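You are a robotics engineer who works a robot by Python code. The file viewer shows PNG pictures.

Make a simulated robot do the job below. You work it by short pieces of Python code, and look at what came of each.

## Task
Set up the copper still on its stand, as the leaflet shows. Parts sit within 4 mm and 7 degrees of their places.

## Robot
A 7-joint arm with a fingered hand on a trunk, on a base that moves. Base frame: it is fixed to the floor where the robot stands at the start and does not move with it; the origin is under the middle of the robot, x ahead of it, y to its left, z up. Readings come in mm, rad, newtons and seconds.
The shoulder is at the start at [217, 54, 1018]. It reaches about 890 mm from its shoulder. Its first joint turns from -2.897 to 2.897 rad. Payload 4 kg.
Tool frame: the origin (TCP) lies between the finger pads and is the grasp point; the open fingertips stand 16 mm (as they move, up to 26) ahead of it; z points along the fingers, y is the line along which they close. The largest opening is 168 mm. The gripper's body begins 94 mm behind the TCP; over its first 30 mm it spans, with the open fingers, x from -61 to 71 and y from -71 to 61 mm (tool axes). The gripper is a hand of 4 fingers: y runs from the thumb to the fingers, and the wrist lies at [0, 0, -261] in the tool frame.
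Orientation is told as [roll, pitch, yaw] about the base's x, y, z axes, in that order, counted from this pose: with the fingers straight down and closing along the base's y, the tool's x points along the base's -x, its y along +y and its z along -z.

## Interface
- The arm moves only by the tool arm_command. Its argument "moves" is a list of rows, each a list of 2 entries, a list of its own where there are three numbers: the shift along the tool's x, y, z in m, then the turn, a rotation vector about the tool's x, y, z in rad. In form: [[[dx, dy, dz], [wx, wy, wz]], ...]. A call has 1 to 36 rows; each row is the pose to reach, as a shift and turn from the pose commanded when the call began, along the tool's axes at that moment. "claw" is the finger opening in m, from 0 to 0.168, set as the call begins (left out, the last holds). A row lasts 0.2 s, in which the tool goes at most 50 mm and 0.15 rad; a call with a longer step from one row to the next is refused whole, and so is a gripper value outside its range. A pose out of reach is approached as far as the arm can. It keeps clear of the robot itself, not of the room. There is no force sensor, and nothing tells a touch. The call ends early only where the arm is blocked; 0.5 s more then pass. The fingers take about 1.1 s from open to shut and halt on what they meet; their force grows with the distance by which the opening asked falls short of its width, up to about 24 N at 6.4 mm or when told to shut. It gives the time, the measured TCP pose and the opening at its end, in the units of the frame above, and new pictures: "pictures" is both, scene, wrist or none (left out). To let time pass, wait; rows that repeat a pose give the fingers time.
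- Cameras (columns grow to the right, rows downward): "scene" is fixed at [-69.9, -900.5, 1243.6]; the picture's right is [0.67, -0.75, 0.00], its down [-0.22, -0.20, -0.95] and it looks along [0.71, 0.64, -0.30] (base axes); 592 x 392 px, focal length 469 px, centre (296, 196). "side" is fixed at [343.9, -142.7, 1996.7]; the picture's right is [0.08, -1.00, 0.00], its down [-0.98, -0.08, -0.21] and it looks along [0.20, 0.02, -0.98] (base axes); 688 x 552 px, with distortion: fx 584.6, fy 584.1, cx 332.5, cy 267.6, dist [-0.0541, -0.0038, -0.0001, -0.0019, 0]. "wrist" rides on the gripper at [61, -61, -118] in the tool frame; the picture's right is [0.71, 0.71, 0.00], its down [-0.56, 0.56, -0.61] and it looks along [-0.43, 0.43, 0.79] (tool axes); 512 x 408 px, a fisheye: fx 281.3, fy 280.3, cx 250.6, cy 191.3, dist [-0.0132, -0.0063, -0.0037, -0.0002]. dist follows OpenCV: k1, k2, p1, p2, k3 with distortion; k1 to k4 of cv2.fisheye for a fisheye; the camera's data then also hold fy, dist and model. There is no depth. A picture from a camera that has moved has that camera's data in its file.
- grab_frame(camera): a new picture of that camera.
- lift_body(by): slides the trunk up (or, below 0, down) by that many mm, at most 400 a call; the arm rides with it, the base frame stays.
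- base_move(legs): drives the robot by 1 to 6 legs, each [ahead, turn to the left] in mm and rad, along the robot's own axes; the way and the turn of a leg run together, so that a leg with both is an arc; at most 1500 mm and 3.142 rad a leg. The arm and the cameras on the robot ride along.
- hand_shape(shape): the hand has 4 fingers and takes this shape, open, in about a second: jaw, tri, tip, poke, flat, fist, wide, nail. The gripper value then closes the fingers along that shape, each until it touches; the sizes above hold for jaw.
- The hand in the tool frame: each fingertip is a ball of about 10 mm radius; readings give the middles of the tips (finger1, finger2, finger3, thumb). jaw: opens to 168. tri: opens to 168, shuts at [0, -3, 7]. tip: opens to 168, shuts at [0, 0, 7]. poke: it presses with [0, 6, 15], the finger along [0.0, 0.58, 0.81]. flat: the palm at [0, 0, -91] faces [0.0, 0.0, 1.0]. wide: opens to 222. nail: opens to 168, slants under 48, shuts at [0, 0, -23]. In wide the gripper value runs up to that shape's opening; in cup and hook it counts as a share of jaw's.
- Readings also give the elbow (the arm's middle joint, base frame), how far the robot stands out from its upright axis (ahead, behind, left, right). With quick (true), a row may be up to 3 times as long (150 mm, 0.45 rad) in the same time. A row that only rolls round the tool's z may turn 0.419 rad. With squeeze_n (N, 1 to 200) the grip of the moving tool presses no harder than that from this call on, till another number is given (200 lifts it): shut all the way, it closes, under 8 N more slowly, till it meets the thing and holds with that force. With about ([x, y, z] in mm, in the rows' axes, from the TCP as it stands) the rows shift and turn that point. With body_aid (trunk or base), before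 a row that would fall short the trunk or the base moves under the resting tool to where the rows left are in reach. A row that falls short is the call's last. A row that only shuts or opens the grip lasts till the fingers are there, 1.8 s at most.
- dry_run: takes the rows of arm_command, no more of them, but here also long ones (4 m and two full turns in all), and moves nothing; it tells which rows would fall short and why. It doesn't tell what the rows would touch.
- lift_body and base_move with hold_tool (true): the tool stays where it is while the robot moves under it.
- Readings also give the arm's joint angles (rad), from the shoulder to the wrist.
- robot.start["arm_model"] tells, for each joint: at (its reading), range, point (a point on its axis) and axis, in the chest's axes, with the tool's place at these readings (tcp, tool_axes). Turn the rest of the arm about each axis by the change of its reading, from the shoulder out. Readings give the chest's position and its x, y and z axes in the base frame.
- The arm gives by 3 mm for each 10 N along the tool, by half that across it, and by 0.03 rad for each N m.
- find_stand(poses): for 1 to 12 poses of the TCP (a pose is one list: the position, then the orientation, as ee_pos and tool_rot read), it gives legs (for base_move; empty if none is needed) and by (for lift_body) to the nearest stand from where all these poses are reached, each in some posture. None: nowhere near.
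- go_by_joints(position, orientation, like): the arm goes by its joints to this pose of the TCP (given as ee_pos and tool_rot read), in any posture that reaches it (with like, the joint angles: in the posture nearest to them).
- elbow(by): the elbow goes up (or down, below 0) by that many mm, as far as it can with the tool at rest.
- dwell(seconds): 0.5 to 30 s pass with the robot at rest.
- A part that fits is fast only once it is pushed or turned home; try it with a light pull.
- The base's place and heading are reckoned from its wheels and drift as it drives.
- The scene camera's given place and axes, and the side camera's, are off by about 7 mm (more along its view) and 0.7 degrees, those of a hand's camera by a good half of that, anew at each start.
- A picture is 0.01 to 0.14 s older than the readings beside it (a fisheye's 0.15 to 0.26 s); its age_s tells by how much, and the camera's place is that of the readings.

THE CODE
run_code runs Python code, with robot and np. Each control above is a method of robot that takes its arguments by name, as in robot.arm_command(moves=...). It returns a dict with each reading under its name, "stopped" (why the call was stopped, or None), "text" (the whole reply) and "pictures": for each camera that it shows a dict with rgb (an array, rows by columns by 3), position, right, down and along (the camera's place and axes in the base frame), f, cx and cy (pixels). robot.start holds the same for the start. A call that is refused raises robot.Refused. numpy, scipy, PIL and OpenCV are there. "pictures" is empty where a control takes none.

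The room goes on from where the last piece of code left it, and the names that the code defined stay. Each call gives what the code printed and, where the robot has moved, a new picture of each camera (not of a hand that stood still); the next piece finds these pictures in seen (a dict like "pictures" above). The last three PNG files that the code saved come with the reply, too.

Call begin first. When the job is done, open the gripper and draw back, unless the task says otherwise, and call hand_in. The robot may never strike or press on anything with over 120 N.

Request:
begin()

```text
The code runs in /workdir/runs/start0.
time: 0.0
ee_pos: [328.4, 317.2, 1137.3]
tool_rot: [0.0, 0.0, -0.001]
finger_gap: 168.0
shape: jaw
fingertips: [[92.7, -0.1, 6.2], [-0.2, 92.7, 6.7], [-92.8, 0.1, 7.3], [-0.3, -93.5, 6.9]]
joint angles: [-0.33, -0.757, -0.129, 1.7, -0.304, 1.571, -0.18]
elbow: [214.3, 55.8, 1359.9]
trunk travel left (down, up): [-582.0, 8.0]
robot x, y, heading: [-0.0, 0.7, -0.001]
stands out: [434.0, 255.0, 422.0, 267.0]
chest position: [0.5, 0.4, 1097.5]
chest axes: [[1.0, 0.0, 0.0], [0.0, 1.0, -0.0001], [0.0, 0.0001, 1.0]]
at 0 s; pictures: scene, wrist, side
```

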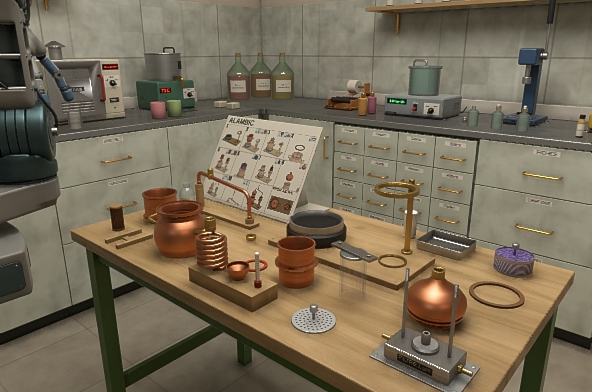

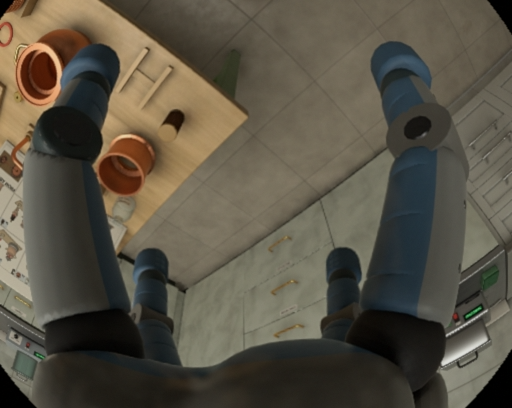

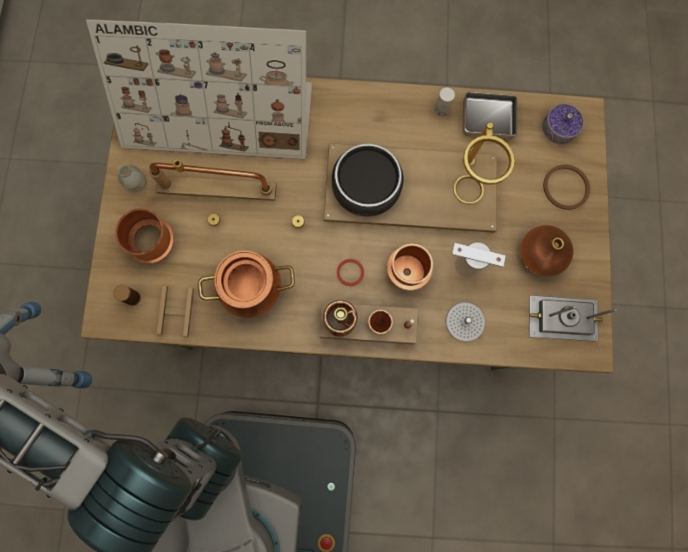

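```python
import cv2, json
from PIL import Image
s=robot.start
print(s.keys())
for k,v in s.items():
    if k not in('pictures','text'): print(k,v)
for c,p in s['pictures'].items():
    print(c,{k:(v if k!='rgb' else v.shape) for k,v in p.items()})
def up(rgb,box,sc,name):
    x0,y0,x1,y1=box
    im=cv2.resize(rgb[y0:y1,x0:x1],None,fx=sc,fy=sc,interpolation=cv2.INTER_CUBIC)
    Image.fromarray(im).save(name)
up(s['pictures']['side']['rgb'],(80,10,320,170),5,'a.png')
up(s['pictures']['side']['rgb'],(70,70,630,380),2.5,'b.png')
up(s['pictures']['scene']['rgb'],(60,100,592,392),2.6,'c.png')
```

```text
dict_keys(['stopped', 'text', 'time', 'ee_pos', 'tool_rot', 'finger_gap', 'shape', 'fingertips', 'joint angles', 'elbow', 'trunk travel left (down, up)', 'robot x, y, heading', 'stands out', 'chest position', 'chest axes', 'pictures', 'arm_model'])
stopped None
time 0.0
ee_pos [328.4, 317.2, 1137.3]
tool_rot [0.0, 0.0, -0.001]
finger_gap 168.0
shape jaw
fingertips [[92.7, -0.1, 6.2], [-0.2, 92.7, 6.7], [-92.8, 0.1, 7.3], [-0.3, -93.5, 6.9]]
joint angles [-0.33, -0.757, -0.129, 1.7, -0.304, 1.571, -0.18]
elbow [214.3, 55.8, 1359.9]
trunk travel left (down, up) [-582.0, 8.0]
robot x, y, heading [-0.0, 0.7, -0.001]
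stands out [434.0, 255.0, 422.0, 267.0]
chest position [0.5, 0.4, 1097.5]
chest axes [[1.0, 0.0, 0.0], [0.0, 1.0, -0.0001], [0.0, 0.0001, 1.0]]
arm_model {'at': [-0.33074, -0.75695, -0.12898, 1.69925, -0.30351, 1.57132, -0.17959], 'range': [[-2.86234, 2.86234], [-2.35619, 2.35619], [-1.46608, 2.05949], [0.03491, 2.56563], [-1.46608, 1.46608], [-2.00713, 2.00713], [-3.00197, 3.00197]], 'point': [[60.0, -0.1, -159.7], [217.0, 53.8, -79.7], [217.0, 53.8, 0.1], [217.9, 55.4, 264.8], [316.2, 242.7, 300.9], [329.5, 316.4, 300.9], [329.5, 316.4, 230.9]], 'axis': [[0.0, 0.0001, -1.0], [0.0, 0.0001, -1.0], [-0.8855, 0.4646, 0.0001], [-0.8855, 0.4646, 0.0001], [0.0002, 0.0005, -1.0], [-0.9839, 0.1787, -0.0001], [0.0001, 0.0001, -1.0]], 'slides': [False, False, False, False, False, False, False], 'tcp': [329.6, 316.4, 40.1], 'tool_axes': [[-1.0, 0.0001, -0.0001], [0.0001, 1.0, 0.0001], [0.0001, 0.0001, -1.0]]}
scene {'position': array([ -69.9, -900.5, 1243.6]), 'right': array([ 0.6664, -0.7456,  0.    ]), 'down': array([-0.2224, -0.1988, -0.9545]), 'along': array([ 0.7116,  0.6361, -0.2983]), 'f': 469.2, 'cx': 296.0, 'cy': 196.0, 'age_s': 0.05, 'rgb': (392, 592, 3)}
wrist {'position': array([ 267.9,  255.2, 1257. ]), 'right': array([-7.069e-01,  7.073e-01,  6.000e-04]), 'down': array([0.5587, 0.5579, 0.6137]), 'along': array([ 0.4338,  0.4341, -0.7895]), 'f': 281.3, 'cx': 250.6, 'cy': 191.3, 'fy': 280.3, 'dist': array([-0.0132, -0.0063, -0.0037, -0.0002]), 'model': 'fisheye', 'age_s': 0.229, 'rgb': (408, 512, 3)}
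side {'position': array([ 343.9, -142.7, 1996.7]), 'right': array([ 0.0836, -0.9965,  0.    ]), 'down': array([-0.9752, -0.0818, -0.2057]), 'along': array([ 0.205 ,  0.0172, -0.9786]), 'f': 584.6, 'cx': 332.5, 'cy': 267.6, 'fy': 584.1, 'dist': array([-0.0541, -0.0038, -0.0001, -0.0019,  0.    ]), 'model': 'radial', 'age_s': 0.019, 'rgb': (552, 688, 3)}
at 0 s; pictures: a.png, b.png, c.png
```

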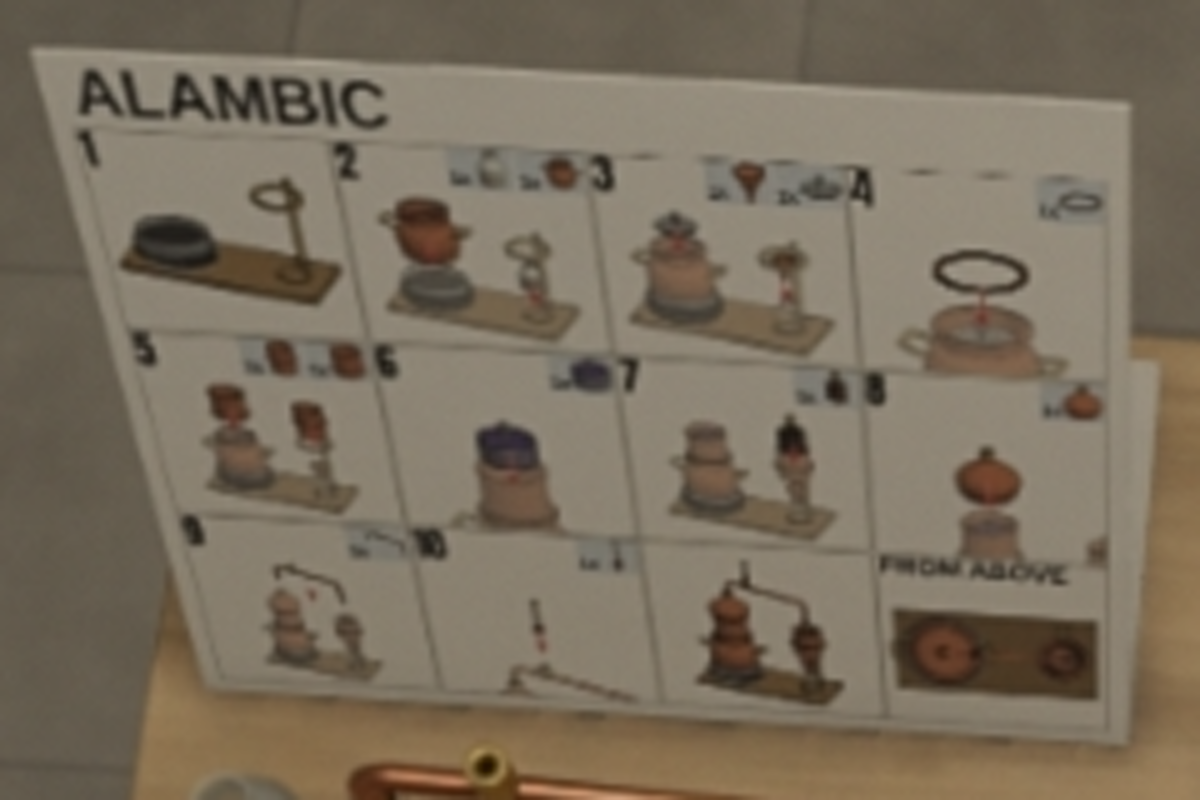

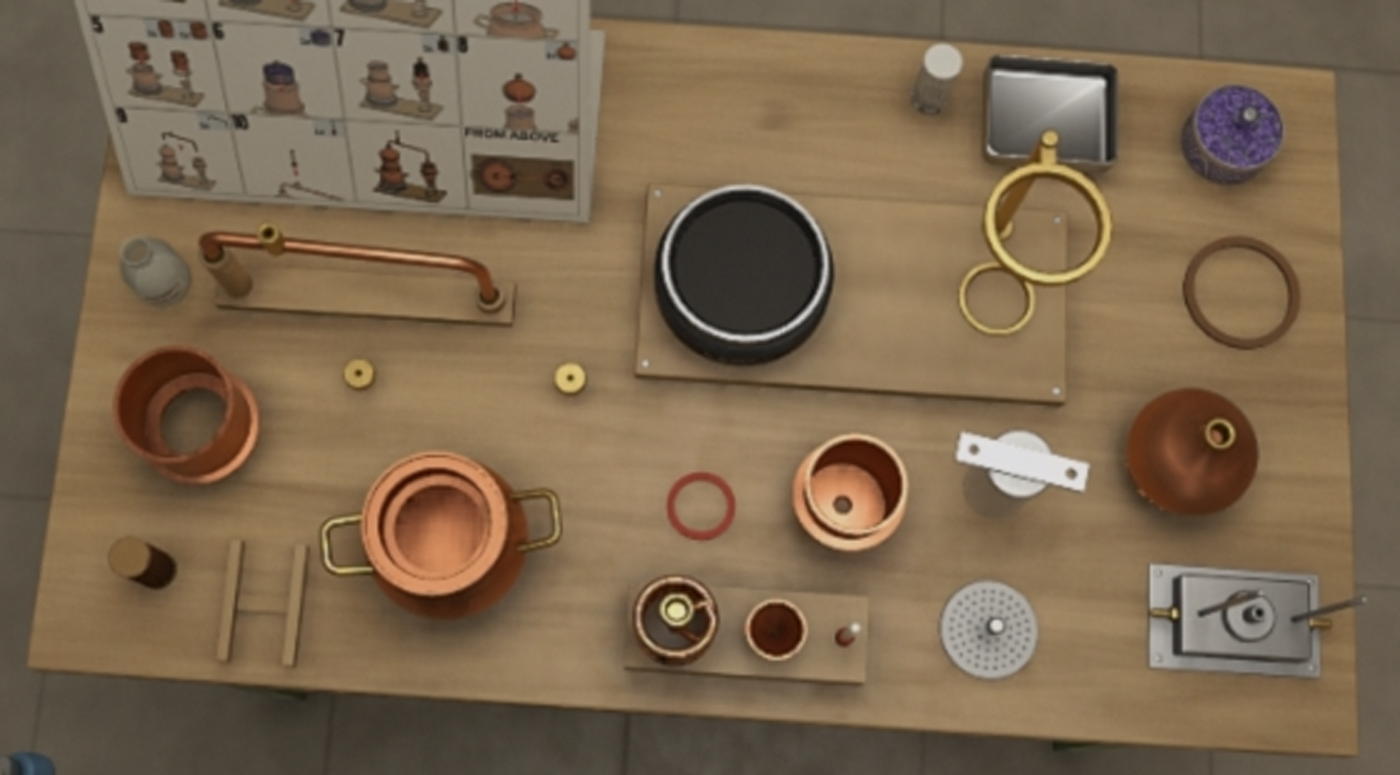

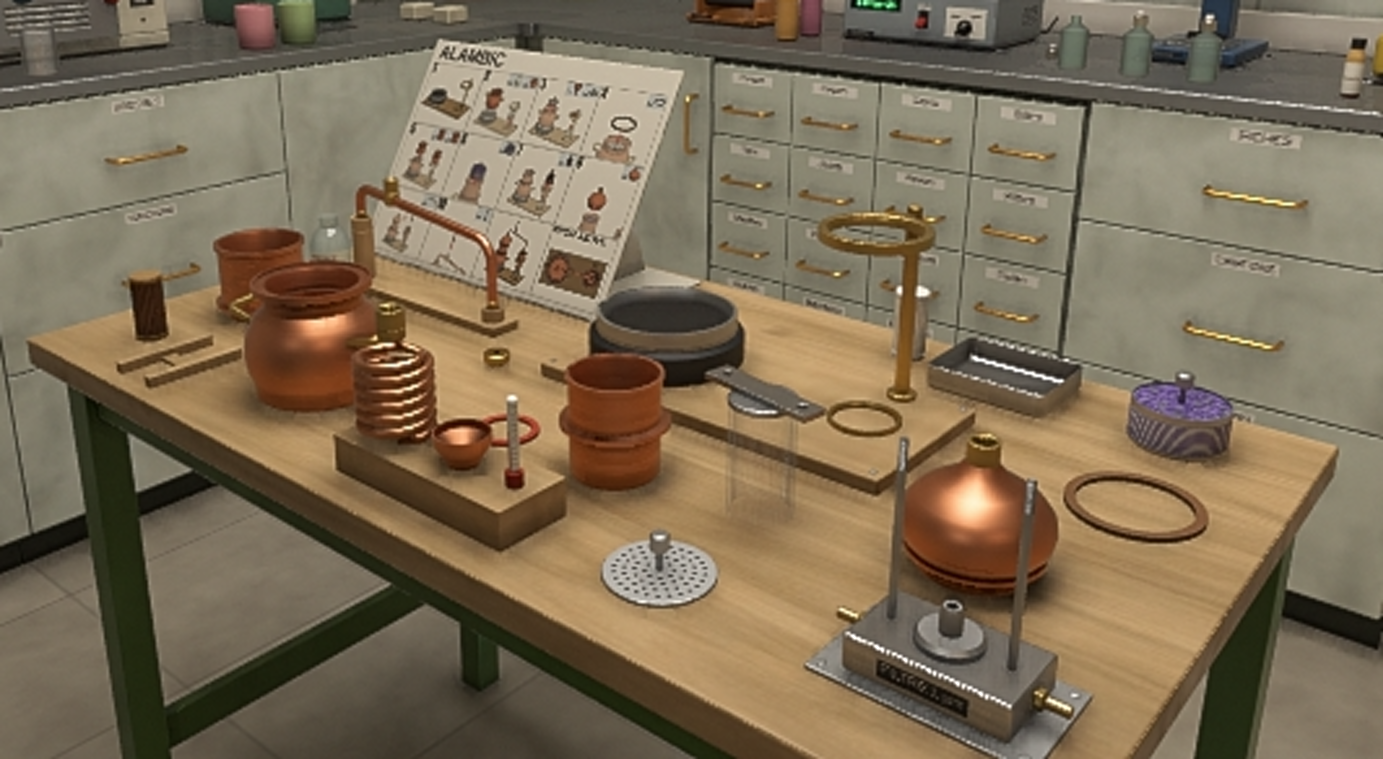

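```python
from scipy.spatial.transform import Rotation as Rot
from scipy.optimize import least_squares
np.set_printoptions(precision=1,suppress=True,linewidth=160)
R0=np.diag([-1.,1,-1])
def rpy2R(r): return Rot.from_euler('xyz',r).as_matrix()@R0
def R2rpy(R): return Rot.from_matrix(R@R0.T).as_euler('xyz')
def camR(c): return np.array([c['right'],c['down'],c['along']])
def proj(c,P):
    P=np.atleast_2d(np.array(P,float))
    q=(P-np.array(c['position']))@camR(c).T
    fx=c['f'];fy=c.get('fy',fx);m=c.get('model')
    if m=='fisheye':
        r=np.hypot(q[:,0],q[:,1]);th=np.arctan2(r,q[:,2]);k=c['dist']
        td=th*(1+k[0]*th**2+k[1]*th**4+k[2]*th**6+k[3]*th**8)
        x=q[:,0]/np.maximum(r,1e-9)*td;y=q[:,1]/np.maximum(r,1e-9)*td
    else:
        x=q[:,0]/q[:,2];y=q[:,1]/q[:,2]
        if m=='radial':
            k1,k2,p1,p2,k3=c['dist'];r2=x*x+y*y;g=1+k1*r2+k2*r2**2+k3*r2**3
            x,y=x*g+2*p1*x*y+p2*(r2+2*x*x),y*g+p1*(r2+2*y*y)+2*p2*x*y
    return np.c_[fx*x+c['cx'],fy*y+c['cy']]
def ray(c,uv):
    uv=np.atleast_2d(np.array(uv,float))
    fx=c['f'];fy=c.get('fy',fx);m=c.get('model')
    x=(uv[:,0]-c['cx'])/fx;y=(uv[:,1]-c['cy'])/fy
    if m=='fisheye':
        td=np.hypot(x,y);th=td.copy();k=c['dist']
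        for i in range(20): th=td/(1+k[0]*th**2+k[1]*th**4+k[2]*th**6+k[3]*th**8)
        s_=np.sin(th)/np.maximum(td,1e-9)
        d=np.c_[x*s_,y*s_,np.cos(th)]
    else:
        if m=='radial':
            k1,k2,p1,p2,k3=c['dist'];x0,y0=x.copy(),y.copy()
            for i in range(20):
                r2=x*x+y*y;g=1+k1*r2+k2*r2**2+k3*r2**3
                x,y=(x0-2*p1*x*y-p2*(r2+2*x*x))/g,(y0-p1*(r2+2*y*y)-2*p2*x*y)/g
        d=np.c_[x,y,np.ones_like(x)];d/=np.linalg.norm(d,axis=1)[:,None]
    return d@camR(c)
def onz(c,uv,z):
    d=ray(c,uv);o=np.array(c['position'])
    r=o+d*((z-o[2])/d[:,2])[:,None]
    return r[0] if len(r)==1 else r
def tri(obs):
    A=np.zeros((3,3));b=np.zeros(3)
    for c,uv in obs:
        d=ray(c,uv)[0];M=np.eye(3)-np.outer(d,d);A+=M;b+=M@np.array(c['position'])
    P=np.linalg.solve(A,b)
    return P,[float(np.round(np.linalg.norm(proj(c,P)[0]-np.array(uv)),1)) for c,uv in obs]
S0=s['pictures']['side'];C0=s['pictures']['scene']
def fb(x,y): return ((x+.5)/2.5-.5+70,(y+.5)/2.5-.5+70)
def fc(x,y): return ((x+.5)/2.6-.5+60,(y+.5)/2.6-.5+100)
def fa(x,y): return ((x+.5)/5-.5+80,(y+.5)/5-.5+10)
for n,a,b in [('tabNL',fb(28,665),fc(28,342)),('tabFR',fb(1335,72),fc(1337,450)),('sieveknob',fb(996,626),fc(659,535)),('thermo',fb(854,629),fc(512,398)),('dome top',fb(1219,433),fc(984,440)),('basketknob',fb(1249,114),fc(1185,375)),('ring',fb(1047,224),fc(877,229)),('lowring',fb(996,298),fc(864,417)),('hot',fb(745,263),fc(667,310)),('pot',fb(435,523),fc(310,279)),('col',fb(171,405),fc(259,241)),('cond',fb(856,484),fc(615,370)),('coil',fb(676,610),fc(390,308)),('funnel',fb(776,629),fc(461,432)),('gasket',fb(1241,292),fc(1136,505)),('pipe port',fb(267,234),fc(390,180)),('flask',fb(137,250),fc(329,217)),('leafTL',fa(32,48),fc(440,39)),('leafTR',fa(1130,102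),fc(684,71)),('leafBR',fa(1128,742),fc(596,315))]:
    print(n,*tri([(S0,a),(C0,b)]))
```

```text
tabNL [418.1 398.6 755.2] [4.0, 3.3]
tabFR [1063.3 -726.2  759.9] [1.6, 1.7]
sieveknob [ 512.5 -414.6  795.6] [2.7, 3.1]
thermo [ 492.  -288.1  869.4] [3.4, 3.5]
dome top [ 673.2 -575.4  862.8] [2.4, 2.6]
basketknob [ 976.8 -617.2  826.5] [2.2, 2.2]
ring [ 801.9 -408.4  954.5] [3.1, 2.7]
lowring [ 803.1 -407.6  782.3] [2.5, 2.4]
hot [ 799.8 -184.1  828.5] [3.1, 2.5]
pot [547.4  45.  873.7] [3.2, 2.6]
col [634.6 276.5 844.4] [4.3, 3.2]
cond [ 610.3 -285.1  853.4] [3.1, 2.9]
coil [ 490.9 -149.   906.8] [3.6, 3.3]
funnel [ 492.  -230.3  823.4] [2.8, 2.8]
gasket [ 834.3 -633.1  766.2] [2.6, 2.9]
pipe port [765.4 200.5 902.8] [3.7, 2.5]
flask [769.  331.3 833.6] [3.6, 2.5]
leafTL [ 997.7  378.3 1024.4] [4.1, 2.3]
leafTR [1002.   -41.  1024.8] [2.8, 1.8]
leafBR [848.7 -43.9 775.2] [2.9, 2.3]
at 0 s; pictures: none, as the robot has not moved
```

```python
import time, pickle
ST={'r':s,'p':np.array(s['ee_pos']),'R':rpy2R(s['tool_rot'])}
LOG=[]
def upd(r,sync=False):
    ST['r']=r
    if sync or r.get('stopped'):
        ST['p']=np.array(r['ee_pos']);ST['R']=rpy2R(r['tool_rot'])
    if r.get('stopped'): print('STOPPED:',r['stopped'])
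    return r
def mp(): return np.array(ST['r']['ee_pos'])
def mR(): return rpy2R(ST['r']['tool_rot'])
def rel(p,R):
    return [list(map(float,ST['R'].T@(np.array(p)-ST['p'])/1000)),list(map(float,Rot.from_matrix(ST['R'].T@R).as_rotvec()))]
def interp(p0,R0_,p1,R1,step,rstep):
    rv=Rot.from_matrix(R0_.T@R1).as_rotvec()
    n=max(1,int(np.ceil(max(np.linalg.norm(p1-p0)/step,np.linalg.norm(rv)/rstep)-1e-9)))
    return [(p0+(p1-p0)*i/n,R0_@Rot.from_rotvec(rv*i/n).as_matrix()) for i in range(1,n+1)]
def runposes(poses,**kw):
    r=None
    while poses:
        ch,poses=poses[:36],poses[36:]
        r=robot.arm_command(moves=[rel(*q) for q in ch],**kw)
        ST['p'],ST['R']=ch[-1]
        upd(r)
        e=np.linalg.norm(mp()-ST['p'])
        if r.get('stopped') or e>12:
            print('off by',e,r['text']);upd(r,True);raise RuntimeError('move failed')
    return r
def go(p=None,R=None,step=35,rstep=0.12,**kw):
    p=ST['p'].copy() if p is None else np.array(p,float);R=ST['R'] if R is None else R
    return runposes(interp(ST['p'],ST['R'],p,R,step,rstep),**kw)
def dry(wps):
    return robot.dry_run(moves=[rel(p,R) for p,R in wps])['text']
def st():
    r=ST['r'];print('t',r['time'],'p',r['ee_pos'],'rot',r['tool_rot'],'gap',r['finger_gap'],'cmd-meas',ST['p']-mp(),'q',r['joint angles'],'base',r['robot x, y, heading'],'trunk',r['trunk travel left (down, up)'],'elbow',r['elbow'])
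def Rd(yaw,tilt=0,az=0):
    # tool down with yaw(deg); then fingers tilted by tilt(deg) towards azimuth az(deg)
    a=np.radians(az);ax=np.array([np.sin(a),-np.cos(a),0])
    return Rot.from_rotvec(ax*np.radians(tilt)).as_matrix()@rpy2R([0,0,np.radians(yaw)])
print(Rd(-45,20)[:,2])
print(dry([([560,200,1137],Rd(-45,20)),([740,170,1040],Rd(-45,20))]))
print(robot.find_stand(poses=[[800,-184,1200,0,0,0],[800,-408,800,0,0,0]])['text'])
```

```text
[ 0.3  0.  -0.9]
every row is in reach
fingertips at the last pose, as now bent (base frame): [[682.0, 235.0, 1012.0], [805.0, 236.0, 1057.0], [806.0, 104.0, 1057.0], [682.0, 104.0, 1012.0]]
legs: [[0.0, -0.588], [270.4, 0.0], [0.0, 0.588]]
by: 0.0
at 0 s; pictures: scene, wrist, side
```

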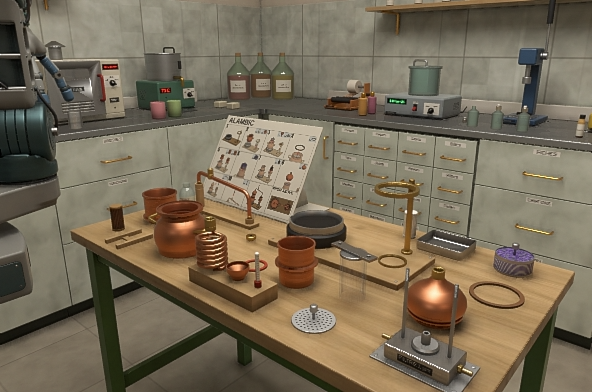

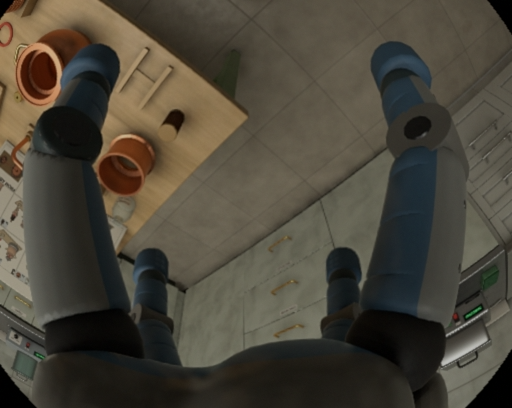

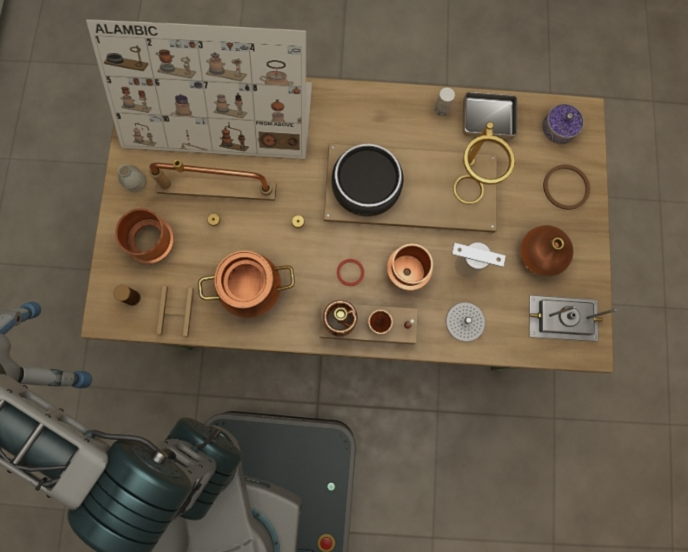

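```python
PICS={}
def snap(name,cam='wrist'):
    r=robot.grab_frame(camera=cam)
    c=dict(r['pictures'][cam]);c['tp']=mp();c['tR']=mR();c['base']=list(ST['r']['robot x, y, heading'])
    PICS[name]=c
    return c
def show(c,name,box=None,sc=2,rot=0):
    im=c['rgb']
    if box: im=im[box[1]:box[3],box[0]:box[2]]
    im=cv2.resize(im,None,fx=sc,fy=sc,interpolation=cv2.INTER_CUBIC)
    Image.fromarray(np.ascontiguousarray(np.rot90(im,rot))).save(name)
go([560,200,1137],Rd(-45,20));go([740,170,1040]);st()
r=robot.grab_frame(camera='wrist');print(r['text'],r.keys())
c=snap('leaf1');show(c,'a.png',sc=3,rot=2)
```

```text
t 4.3 p [740.0, 171.0, 1039.7] rot [0.252, -0.242, -0.82] gap 168.0 cmd-meas [ 0.  -1.   0.3] q [0.106, -0.367, 1.155, 0.052, -1.274, 1.66, 0.735] base [-0.0, 0.7, -0.001] trunk [-582.0, 8.0] elbow [469.3, 48.3, 1170.4]
taken dict_keys(['stopped', 'text', 'taken', 'pictures'])
at 4 s; pictures: scene, wrist, side, a.png
```

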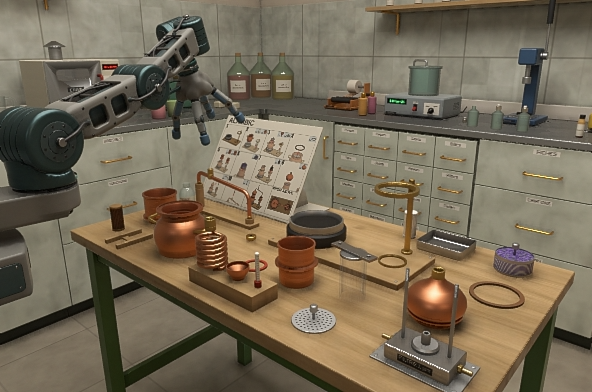

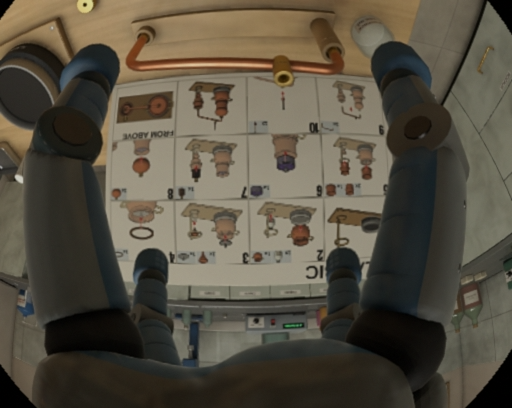

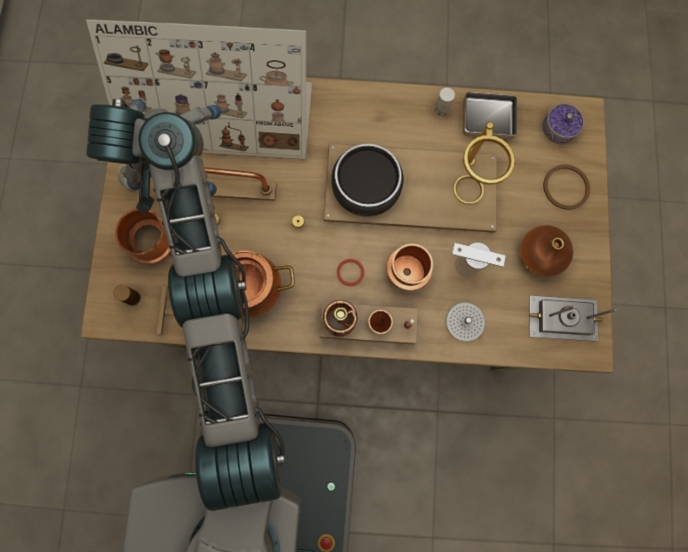

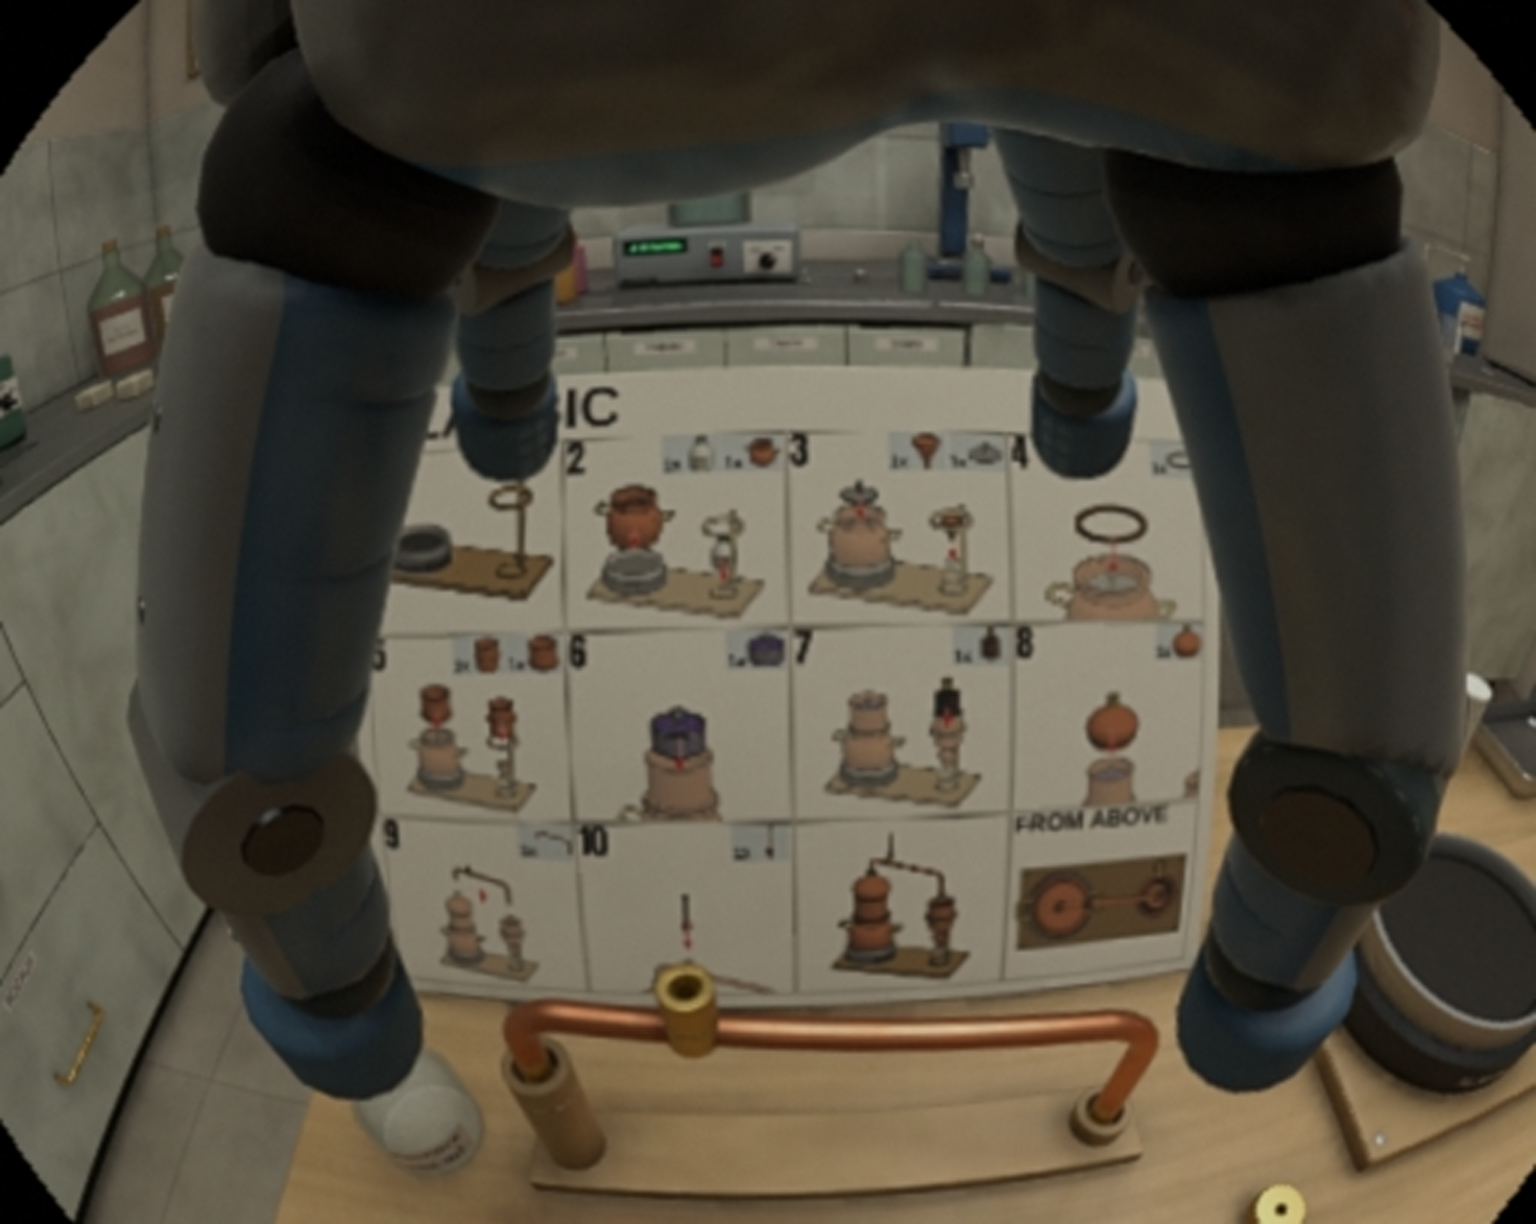

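```python
sd=seen['side'];sc=seen['scene']
for z in (200,300,400): print(z,onz(sd,[(354,430),(300,416),(352,500)],z))
for z in (800,900): print(z,onz(sd,[(130,487),(200,473),(298,505),(280,495)],z))
print('legs',onz(C0,[(244,362),(112,400)],0), onz(C0,[(122,378)],200))
show(sc,'a.png',(0,0,300,392),3)
show(sd,'b.png',(60,320,420,552),3)
```

```text
200 [[ 232.4 -216.6  200. ]
 [ 259.7  -52.4  200. ]
 [  32.8 -226.5  200. ]]
300 [[ 238.6 -212.5  300. ]
 [ 264.4  -57.4  300. ]
 [  50.1 -221.8  300. ]]
400 [[ 244.8 -208.4  400. ]
 [ 269.1  -62.5  400. ]
 [  67.4 -217.2  400. ]]
800 [[122.4 237.1 800. ]
 [161.7 102.8 800. ]
 [118.7 -94.7 800. ]
 [134.3 -57.9 800. ]]
900 [[140.9 205.4 900. ]
 [176.9  82.3 900. ]
 [137.5 -98.7 900. ]
 [151.8 -65.  900. ]]
legs [[1023.3  367.4   -0. ]
 [ 546.5  567.6    0. ]] [520.5 403.7 200. ]
at 4 s; pictures: a.png, b.png
```

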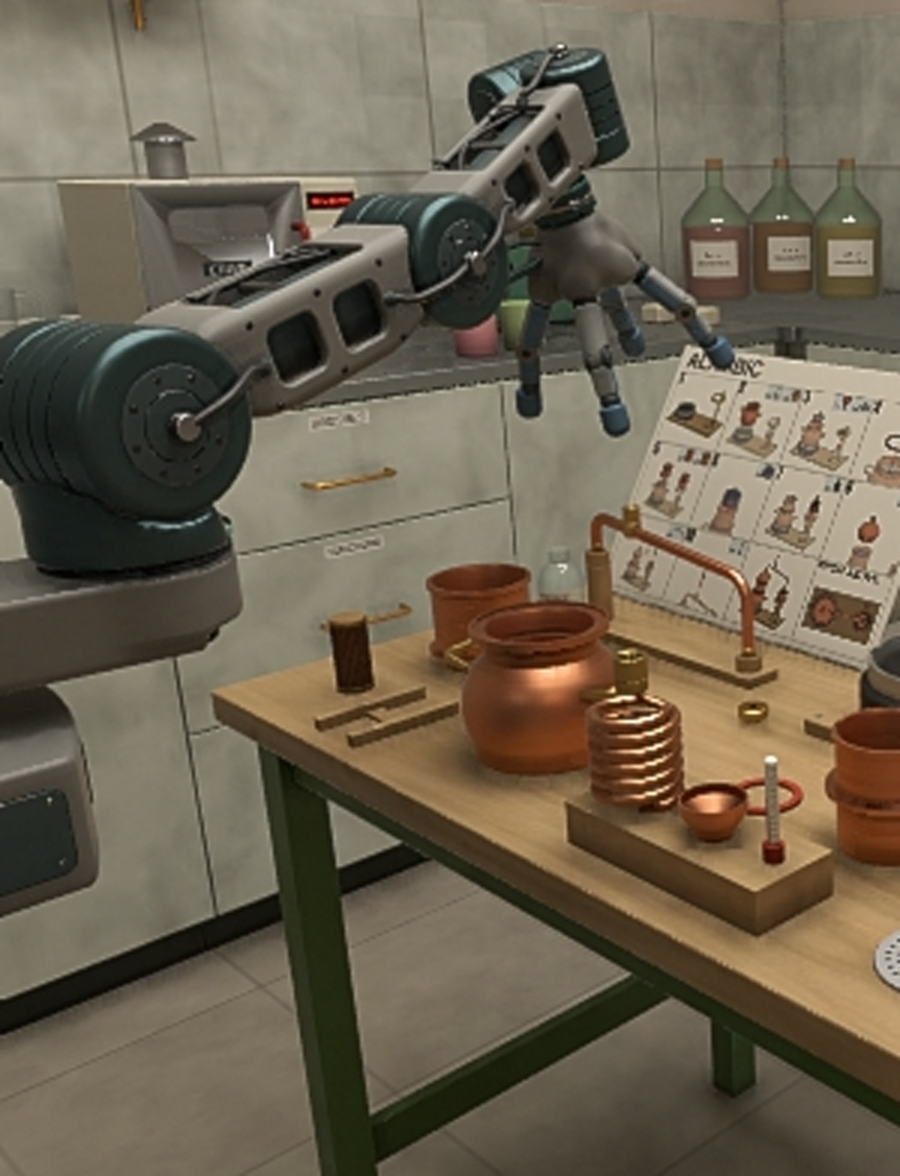

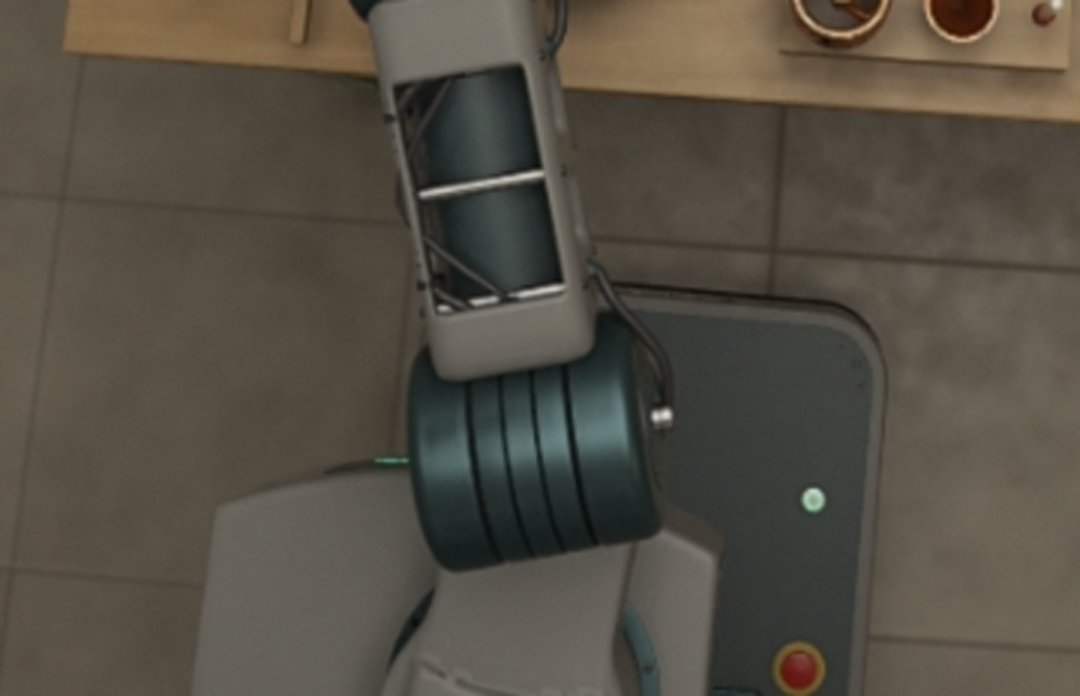

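```python
def ony(c,uv,y):
    d=ray(c,uv);o=np.array(c['position']);return o+d*((y-o[1])/d[:,1])[:,None]
print(ony(sc,[(15,229),(26,248),(32,291),(0,305)],-98))
print(ony(sc,[(70,216),(79,190)],-40))
go([560,100,1150],Rd(-45,0))
for sh in ['jaw','tri','tip','nail']:
    r=upd(robot.hand_shape(shape=sh))
    for g in (0.168,0.12,0.08,0.05,0.02,0):
        r=go(claw=g);print(sh,g,r['finger_gap'],r['fingertips'])
        if g in(0.05,):
            snap(f'h_{sh}_scene','scene');snap(f'h_{sh}_w')
im=np.hstack([cv2.resize(PICS[f'h_{sh}_scene']['rgb'][20:140,110:220],None,fx=4,fy=4,interpolation=cv2.INTER_CUBIC) for sh in ['jaw','tri','tip','nail']])
Image.fromarray(im).save('a.png')
im=np.hstack([PICS[f'h_{sh}_w']['rgb'] for sh in ['jaw','tri','tip','nail']])
Image.fromarray(im).save('b.png')
```

```text
[[153.  -98.  969.2]
 [163.6 -98.  932.7]
 [160.6 -98.  855.1]
 [111.4 -98.  850. ]]
[[262.5 -40.  948. ]
 [285.5 -40.  993.3]]
jaw 0.168 168.0 [[92.7, -0.1, 6.2], [-0.2, 92.7, 6.7], [-92.8, 0.1, 7.3], [-0.3, -93.5, 6.9]]
jaw 0.12 114.9 [[67.7, 0.9, 7.0], [-0.5, 66.7, 7.0], [-67.5, 0.0, 7.6], [-0.4, -68.2, 6.3]]
jaw 0.08 79.9 [[49.0, 0.2, 6.7], [0.4, 48.6, 6.6], [-49.1, 0.2, 6.9], [0.1, -48.7, 5.8]]
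jaw 0.05 49.2 [[28.2, -0.1, 4.2], [-0.1, 28.7, 4.1], [-27.5, 0.2, 4.2], [0.3, -32.0, 5.1]]
jaw 0.02 19.7 [[9.8, 0.3, 1.9], [-0.4, 10.6, 2.8], [-9.9, -0.1, 1.8], [-0.2, -11.3, 3.6]]
jaw 0 0.0 [[9.6, 0.1, 7.9], [0.3, 10.3, 8.1], [-10.5, 0.0, 8.2], [0.0, -9.5, 8.7]]
tri 0.168 167.1 [[92.9, -0.3, 7.3], [0.5, 92.5, 7.4], [-92.6, -0.2, 7.3], [-0.1, -93.2, 7.2]]
tri 0.12 120.6 [[69.6, -0.2, 7.2], [-0.3, 68.5, 6.7], [-68.9, -0.4, 7.3], [0.3, -68.9, 6.8]]
tri 0.08 78.5 [[49.0, -0.1, 7.1], [-0.2, 48.7, 5.4], [-49.0, -0.4, 7.1], [-0.2, -49.9, 7.4]]
tri 0.05 49.8 [[31.2, -0.3, 6.3], [-0.2, 32.4, 5.1], [-31.2, 0.2, 5.8], [-0.2, -33.0, 5.7]]
tri 0.02 21.0 [[15.2, 0.4, 5.2], [0.0, 16.8, 6.0], [-16.5, 0.4, 5.3], [-1.0, -17.7, 6.4]]
tri 0 0.0 [[9.9, -0.1, 8.0], [-0.2, 9.0, 7.4], [-9.8, -0.3, 8.2], [0.2, -8.8, 6.9]]
tip 0.168 167.4 [[124.0, -0.6, -12.1], [-0.1, 92.8, 7.0], [-124.2, 0.0, -12.6], [-0.1, -93.0, 7.0]]
tip 0.12 115.9 [[122.9, 0.1, -12.1], [0.9, 65.7, 7.2], [-123.2, 0.3, -11.5], [-0.2, -68.0, 6.4]]
tip 0.08 79.4 [[124.1, 0.1, -13.6], [-0.2, 48.8, 6.6], [-123.5, 0.0, -12.8], [-0.2, -48.9, 6.6]]
tip 0.05 48.9 [[122.0, 0.2, -11.4], [0.5, 26.8, 4.2], [-122.9, -0.6, -11.9], [-0.2, -32.1, 5.4]]
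tip 0.02 20.7 [[123.9, 0.0, -13.2], [0.3, 18.4, 5.4], [-124.1, -0.4, -13.0], [-0.1, -18.7, 5.6]]
tip 0 0.1 [[123.2, 0.3, -11.6], [-0.2, 6.3, 7.2], [-123.6, -0.8, -11.9], [-1.3, -7.1, 5.8]]
nail 0.168 167.0 [[124.1, 0.0, -11.8], [-0.3, 93.6, 6.8], [-123.6, -0.4, -11.3], [0.3, -93.3, 7.2]]
nail 0.12 119.2 [[123.0, 0.4, -11.8], [0.5, 66.9, 7.1], [-123.6, -0.4, -11.3], [-0.4, -67.9, 6.7]]
nail 0.08 78.8 [[124.4, 0.0, -12.1], [-0.9, 49.4, 6.9], [-124.1, -0.1, -13.0], [-0.4, -49.2, 7.3]]
nail 0.05 52.8 [[122.2, 0.3, -11.0], [-0.2, 31.5, -19.2], [-123.2, 0.9, -10.3], [0.4, -32.2, -17.7]]
nail 0.02 20.5 [[123.2, -0.5, -12.0], [0.0, 17.8, -25.4], [-122.7, -0.3, -11.5], [-0.3, -18.6, -25.1]]
nail 0 0.0 [[121.7, -0.1, -11.2], [0.6, 7.0, -24.4], [-121.2, -0.2, -10.0], [0.1, -5.2, -25.2]]
at 39 s; pictures: scene, wrist, side, a.png
```

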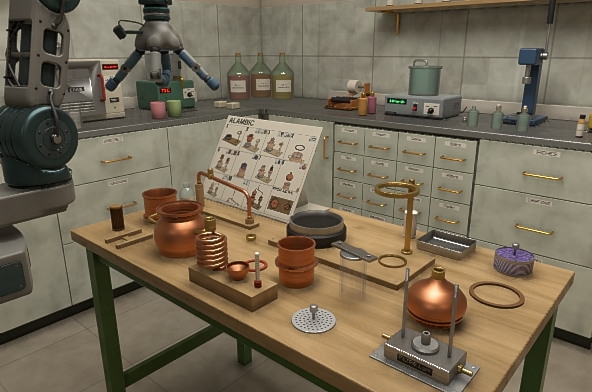

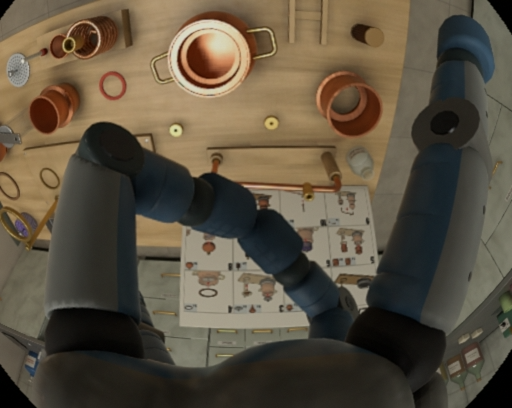

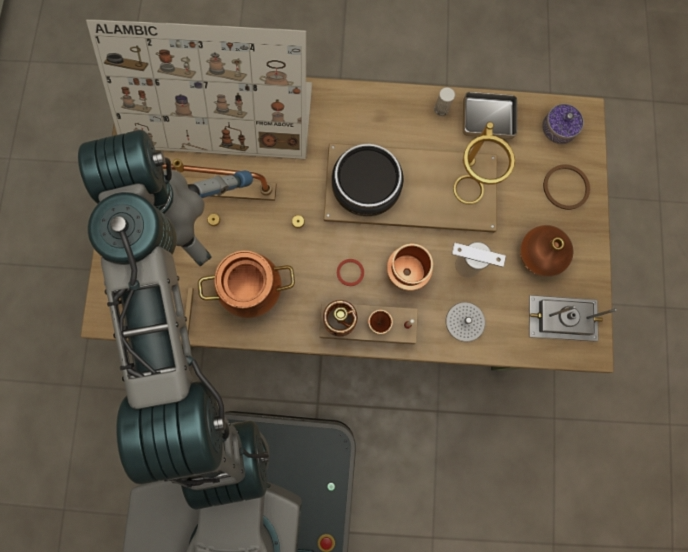

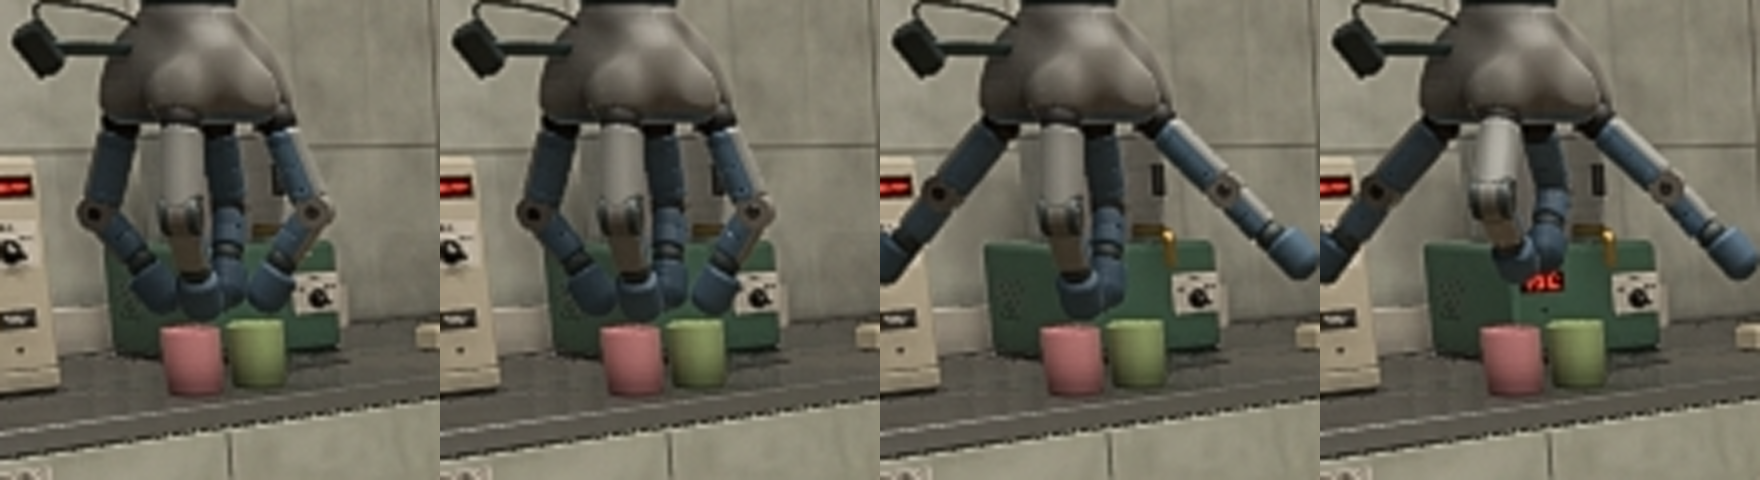

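```python
upd(robot.hand_shape(shape='jaw'));go([480,0,1170],Rd(-45,0),claw=0.168);st()
r=upd(robot.base_move(legs=[[0,-0.9],[166,0],[0,0.9],[127,0]]),True);print(r['text'])
```

```text
t 41.4 p [481.1, 1.2, 1169.6] rot [0.002, -0.006, -0.785] gap 167.7 cmd-meas [-1.1 -1.2  0.4] q [0.148, -0.246, -0.225, 1.677, -0.016, 1.684, -0.672] base [-0.0, 0.7, -0.001] trunk [-582.0, 8.0] elbow [200.6, -29.5, 1362.1]
time: 48.5
ee_pos: [709.7, -142.1, 1170.0]
tool_rot: [0.0, -0.002, -0.809]
finger_gap: 167.7
shape: jaw
fingertips: [[93.0, -0.9, 6.4], [0.0, 92.8, 6.9], [-94.4, -0.3, 5.6], [-0.3, -94.2, 7.0]]
joint angles: [0.145, -0.243, -0.222, 1.676, -0.03, 1.686, -0.66]
elbow: [430.3, -164.5, 1364.5]
trunk travel left (down, up): [-582.0, 8.0]
robot x, y, heading: [232.8, -136.0, -0.023]
stands out: [562.0, 263.0, 267.0, 267.0]
chest position: [230.1, -133.6, 1097.5]
chest axes: [[0.9997, -0.0229, 0.0007], [0.0229, 0.9997, -0.0001], [-0.0007, 0.0001, 1.0]]
at 48 s; pictures: scene, wrist, side
```

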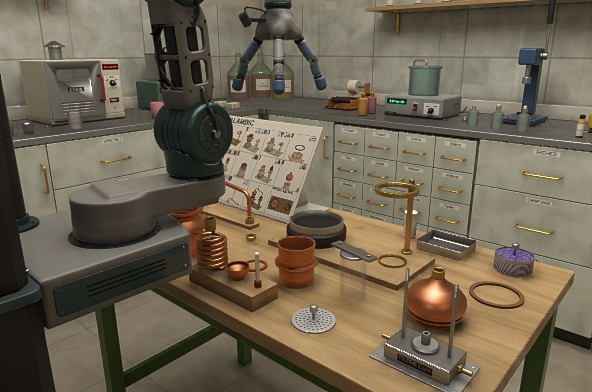

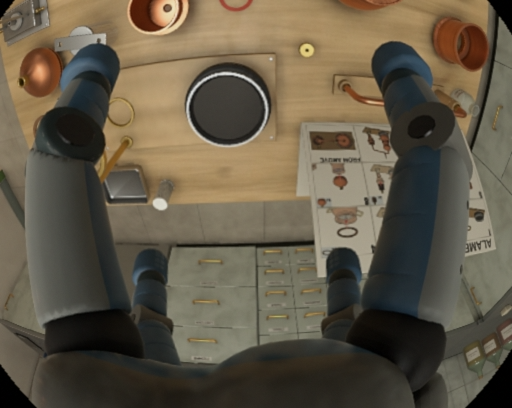

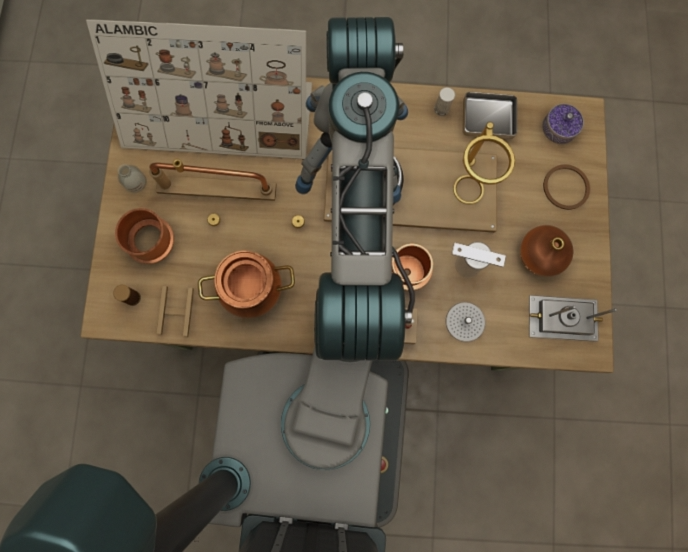

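```python
CAMP=np.array([61,-61,-118.]);CAMD=np.array([-0.434,0.434,0.7895])
def shot(name,extra=False):
    upd(robot.dwell(seconds=0.5));c=snap(name);c['q']=list(ST['r']['joint angles']);c['cp']=ST['p'].copy();c['cR']=ST['R'].copy()
    if extra:
        snap(name+'_scene','scene');snap(name+'_side','side')
    return c
def ok(wps):
    t=dry(wps);return t.startswith('every row is in reach'),t
views=[([700,-140,1100],Rd(-45)),([720,-250,1060],Rd(-45,-15)),([720,-380,1060],Rd(-45,-15)),([700,-520,1050],Rd(-70,-10)),([780,-480,1060],Rd(-120)),([800,-300,1070],Rd(-135)),([780,-100,1060],Rd(-135)),([760,60,1060],Rd(-135)),([700,200,1060],Rd(-135)),([660,230,1050],Rd(-70,-10)),([650,100,1050],Rd(-45,-15)),([650,30,1050],Rd(20)),([760,-60,1060],Rd(45)),([780,-300,1070],Rd(45)),([760,-480,1070],Rd(45)),([640,-420,1070],Rd(45)),([640,-200,1070],Rd(90))]
for i,(p,R) in enumerate(views):
    o,t=ok([(p,R)])
    if not o: print(i,t);continue
    go(p,R);c=shot(f'v{i}',True);print(i,ST['p']-mp(),ST['r']['joint angles'],ST['r']['trunk travel left (down, up)'])
def sheet(names,fn,cols=3,sc=1):
    ims=[]
    for n in names:
        im=PICS[n]['rgb'].copy()
        if sc!=1: im=cv2.resize(im,None,fx=sc,fy=sc,interpolation=cv2.INTER_CUBIC)
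        cv2.putText(im,n,(5,im.shape[0]-8),0,0.6,(255,255,0),2);ims.append(im)
    while len(ims)%cols: ims.append(ims[0]*0)
    Image.fromarray(np.vstack([np.hstack(ims[i:i+cols]) for i in range(0,len(ims),cols)])).save(fn)
V=[f'v{i}' for i in range(len(views)) if f'v{i}' in PICS]
sheet(V[:9],'a.png');sheet(V[9:],'b.png')
```

```text
0 [-2.2 -2.3 -1.4] [0.115, -0.215, -0.29, 1.977, -0.012, 1.454, -0.696] [-582.0, 8.0]
1 [-0.1 -0.6  0.2] [0.476, -0.48, 0.141, 1.702, 0.386, 1.56, -1.194] [-582.0, 8.0]
2 [-0.5  4.  -1.5] [1.164, -0.906, 0.534, 1.129, -0.419, 1.745, -0.646] [-582.0, 8.0]
3 [ 1.   2.3 -0.6] [1.349, -0.799, 0.724, 0.841, -0.564, 1.749, -0.36] [-582.0, 8.0]
4 [-1.8  2.   0.6] [1.234, -0.834, 0.696, 0.843, -0.129, 1.604, 0.225] [-582.0, 8.0]
5 [-2.2  1.5 -1.5] [1.147, -1.162, 0.52, 1.063, 0.134, 1.555, 0.641] [-574.0, 16.0]
6 [-0.3  0.1  1.5] [1.152, -1.641, 0.62, 0.965, 0.304, 1.557, 0.946] [-579.0, 11.0]
7 [-1.7  1.6  0.4] [0.709, -1.522, 0.623, 0.956, 0.442, 1.562, 1.129] [-579.0, 11.0]
8 [ 1.7  2.5 -0.6] [0.29, -1.395, 0.625, 0.955, 0.552, 1.564, 1.311] [-579.0, 11.0]
9 [-1.   2.7  1. ] [0.354, -1.468, 0.944, 0.429, 0.506, 1.888, 0.248] [-579.0, 11.0]
10 [-1.6  3.3  1.1] [0.934, -1.881, 0.922, 0.524, 0.634, 1.923, -0.483] [-586.0, 4.0]
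11 [-2.4  0.7 -1. ] [1.461, -2.267, 0.684, 0.913, 0.145, 1.546, -1.281] [-586.0, 4.0]
12 [-4.6 -0.1 -1.3] [1.173, -1.689, 0.637, 0.972, -0.072, 1.531, -1.792] [-592.0, -3.0]
13 [-7.  -4.2 -7. ] [1.335, -1.312, 0.6, 0.983, -0.283, 1.559, -2.119] [-592.0, -3.0]
14 [-3.6 -1.  -2.8] [1.244, -0.785, 0.627, 0.951, -0.445, 1.564, -2.393] [-592.0, -3.0]
15 [-5.  -4.8  1.1] [2.032, -1.656, 0.597, 0.981, -0.607, 1.566, -2.145] [-582.0, 7.0]
16 [-7.  -1.9  0.9] [2.023, -2.11, 0.588, 0.986, -0.846, 1.567, -2.227] [-582.0, 7.0]
at 87 s; pictures: scene, wrist, side, a.png, b.png
```

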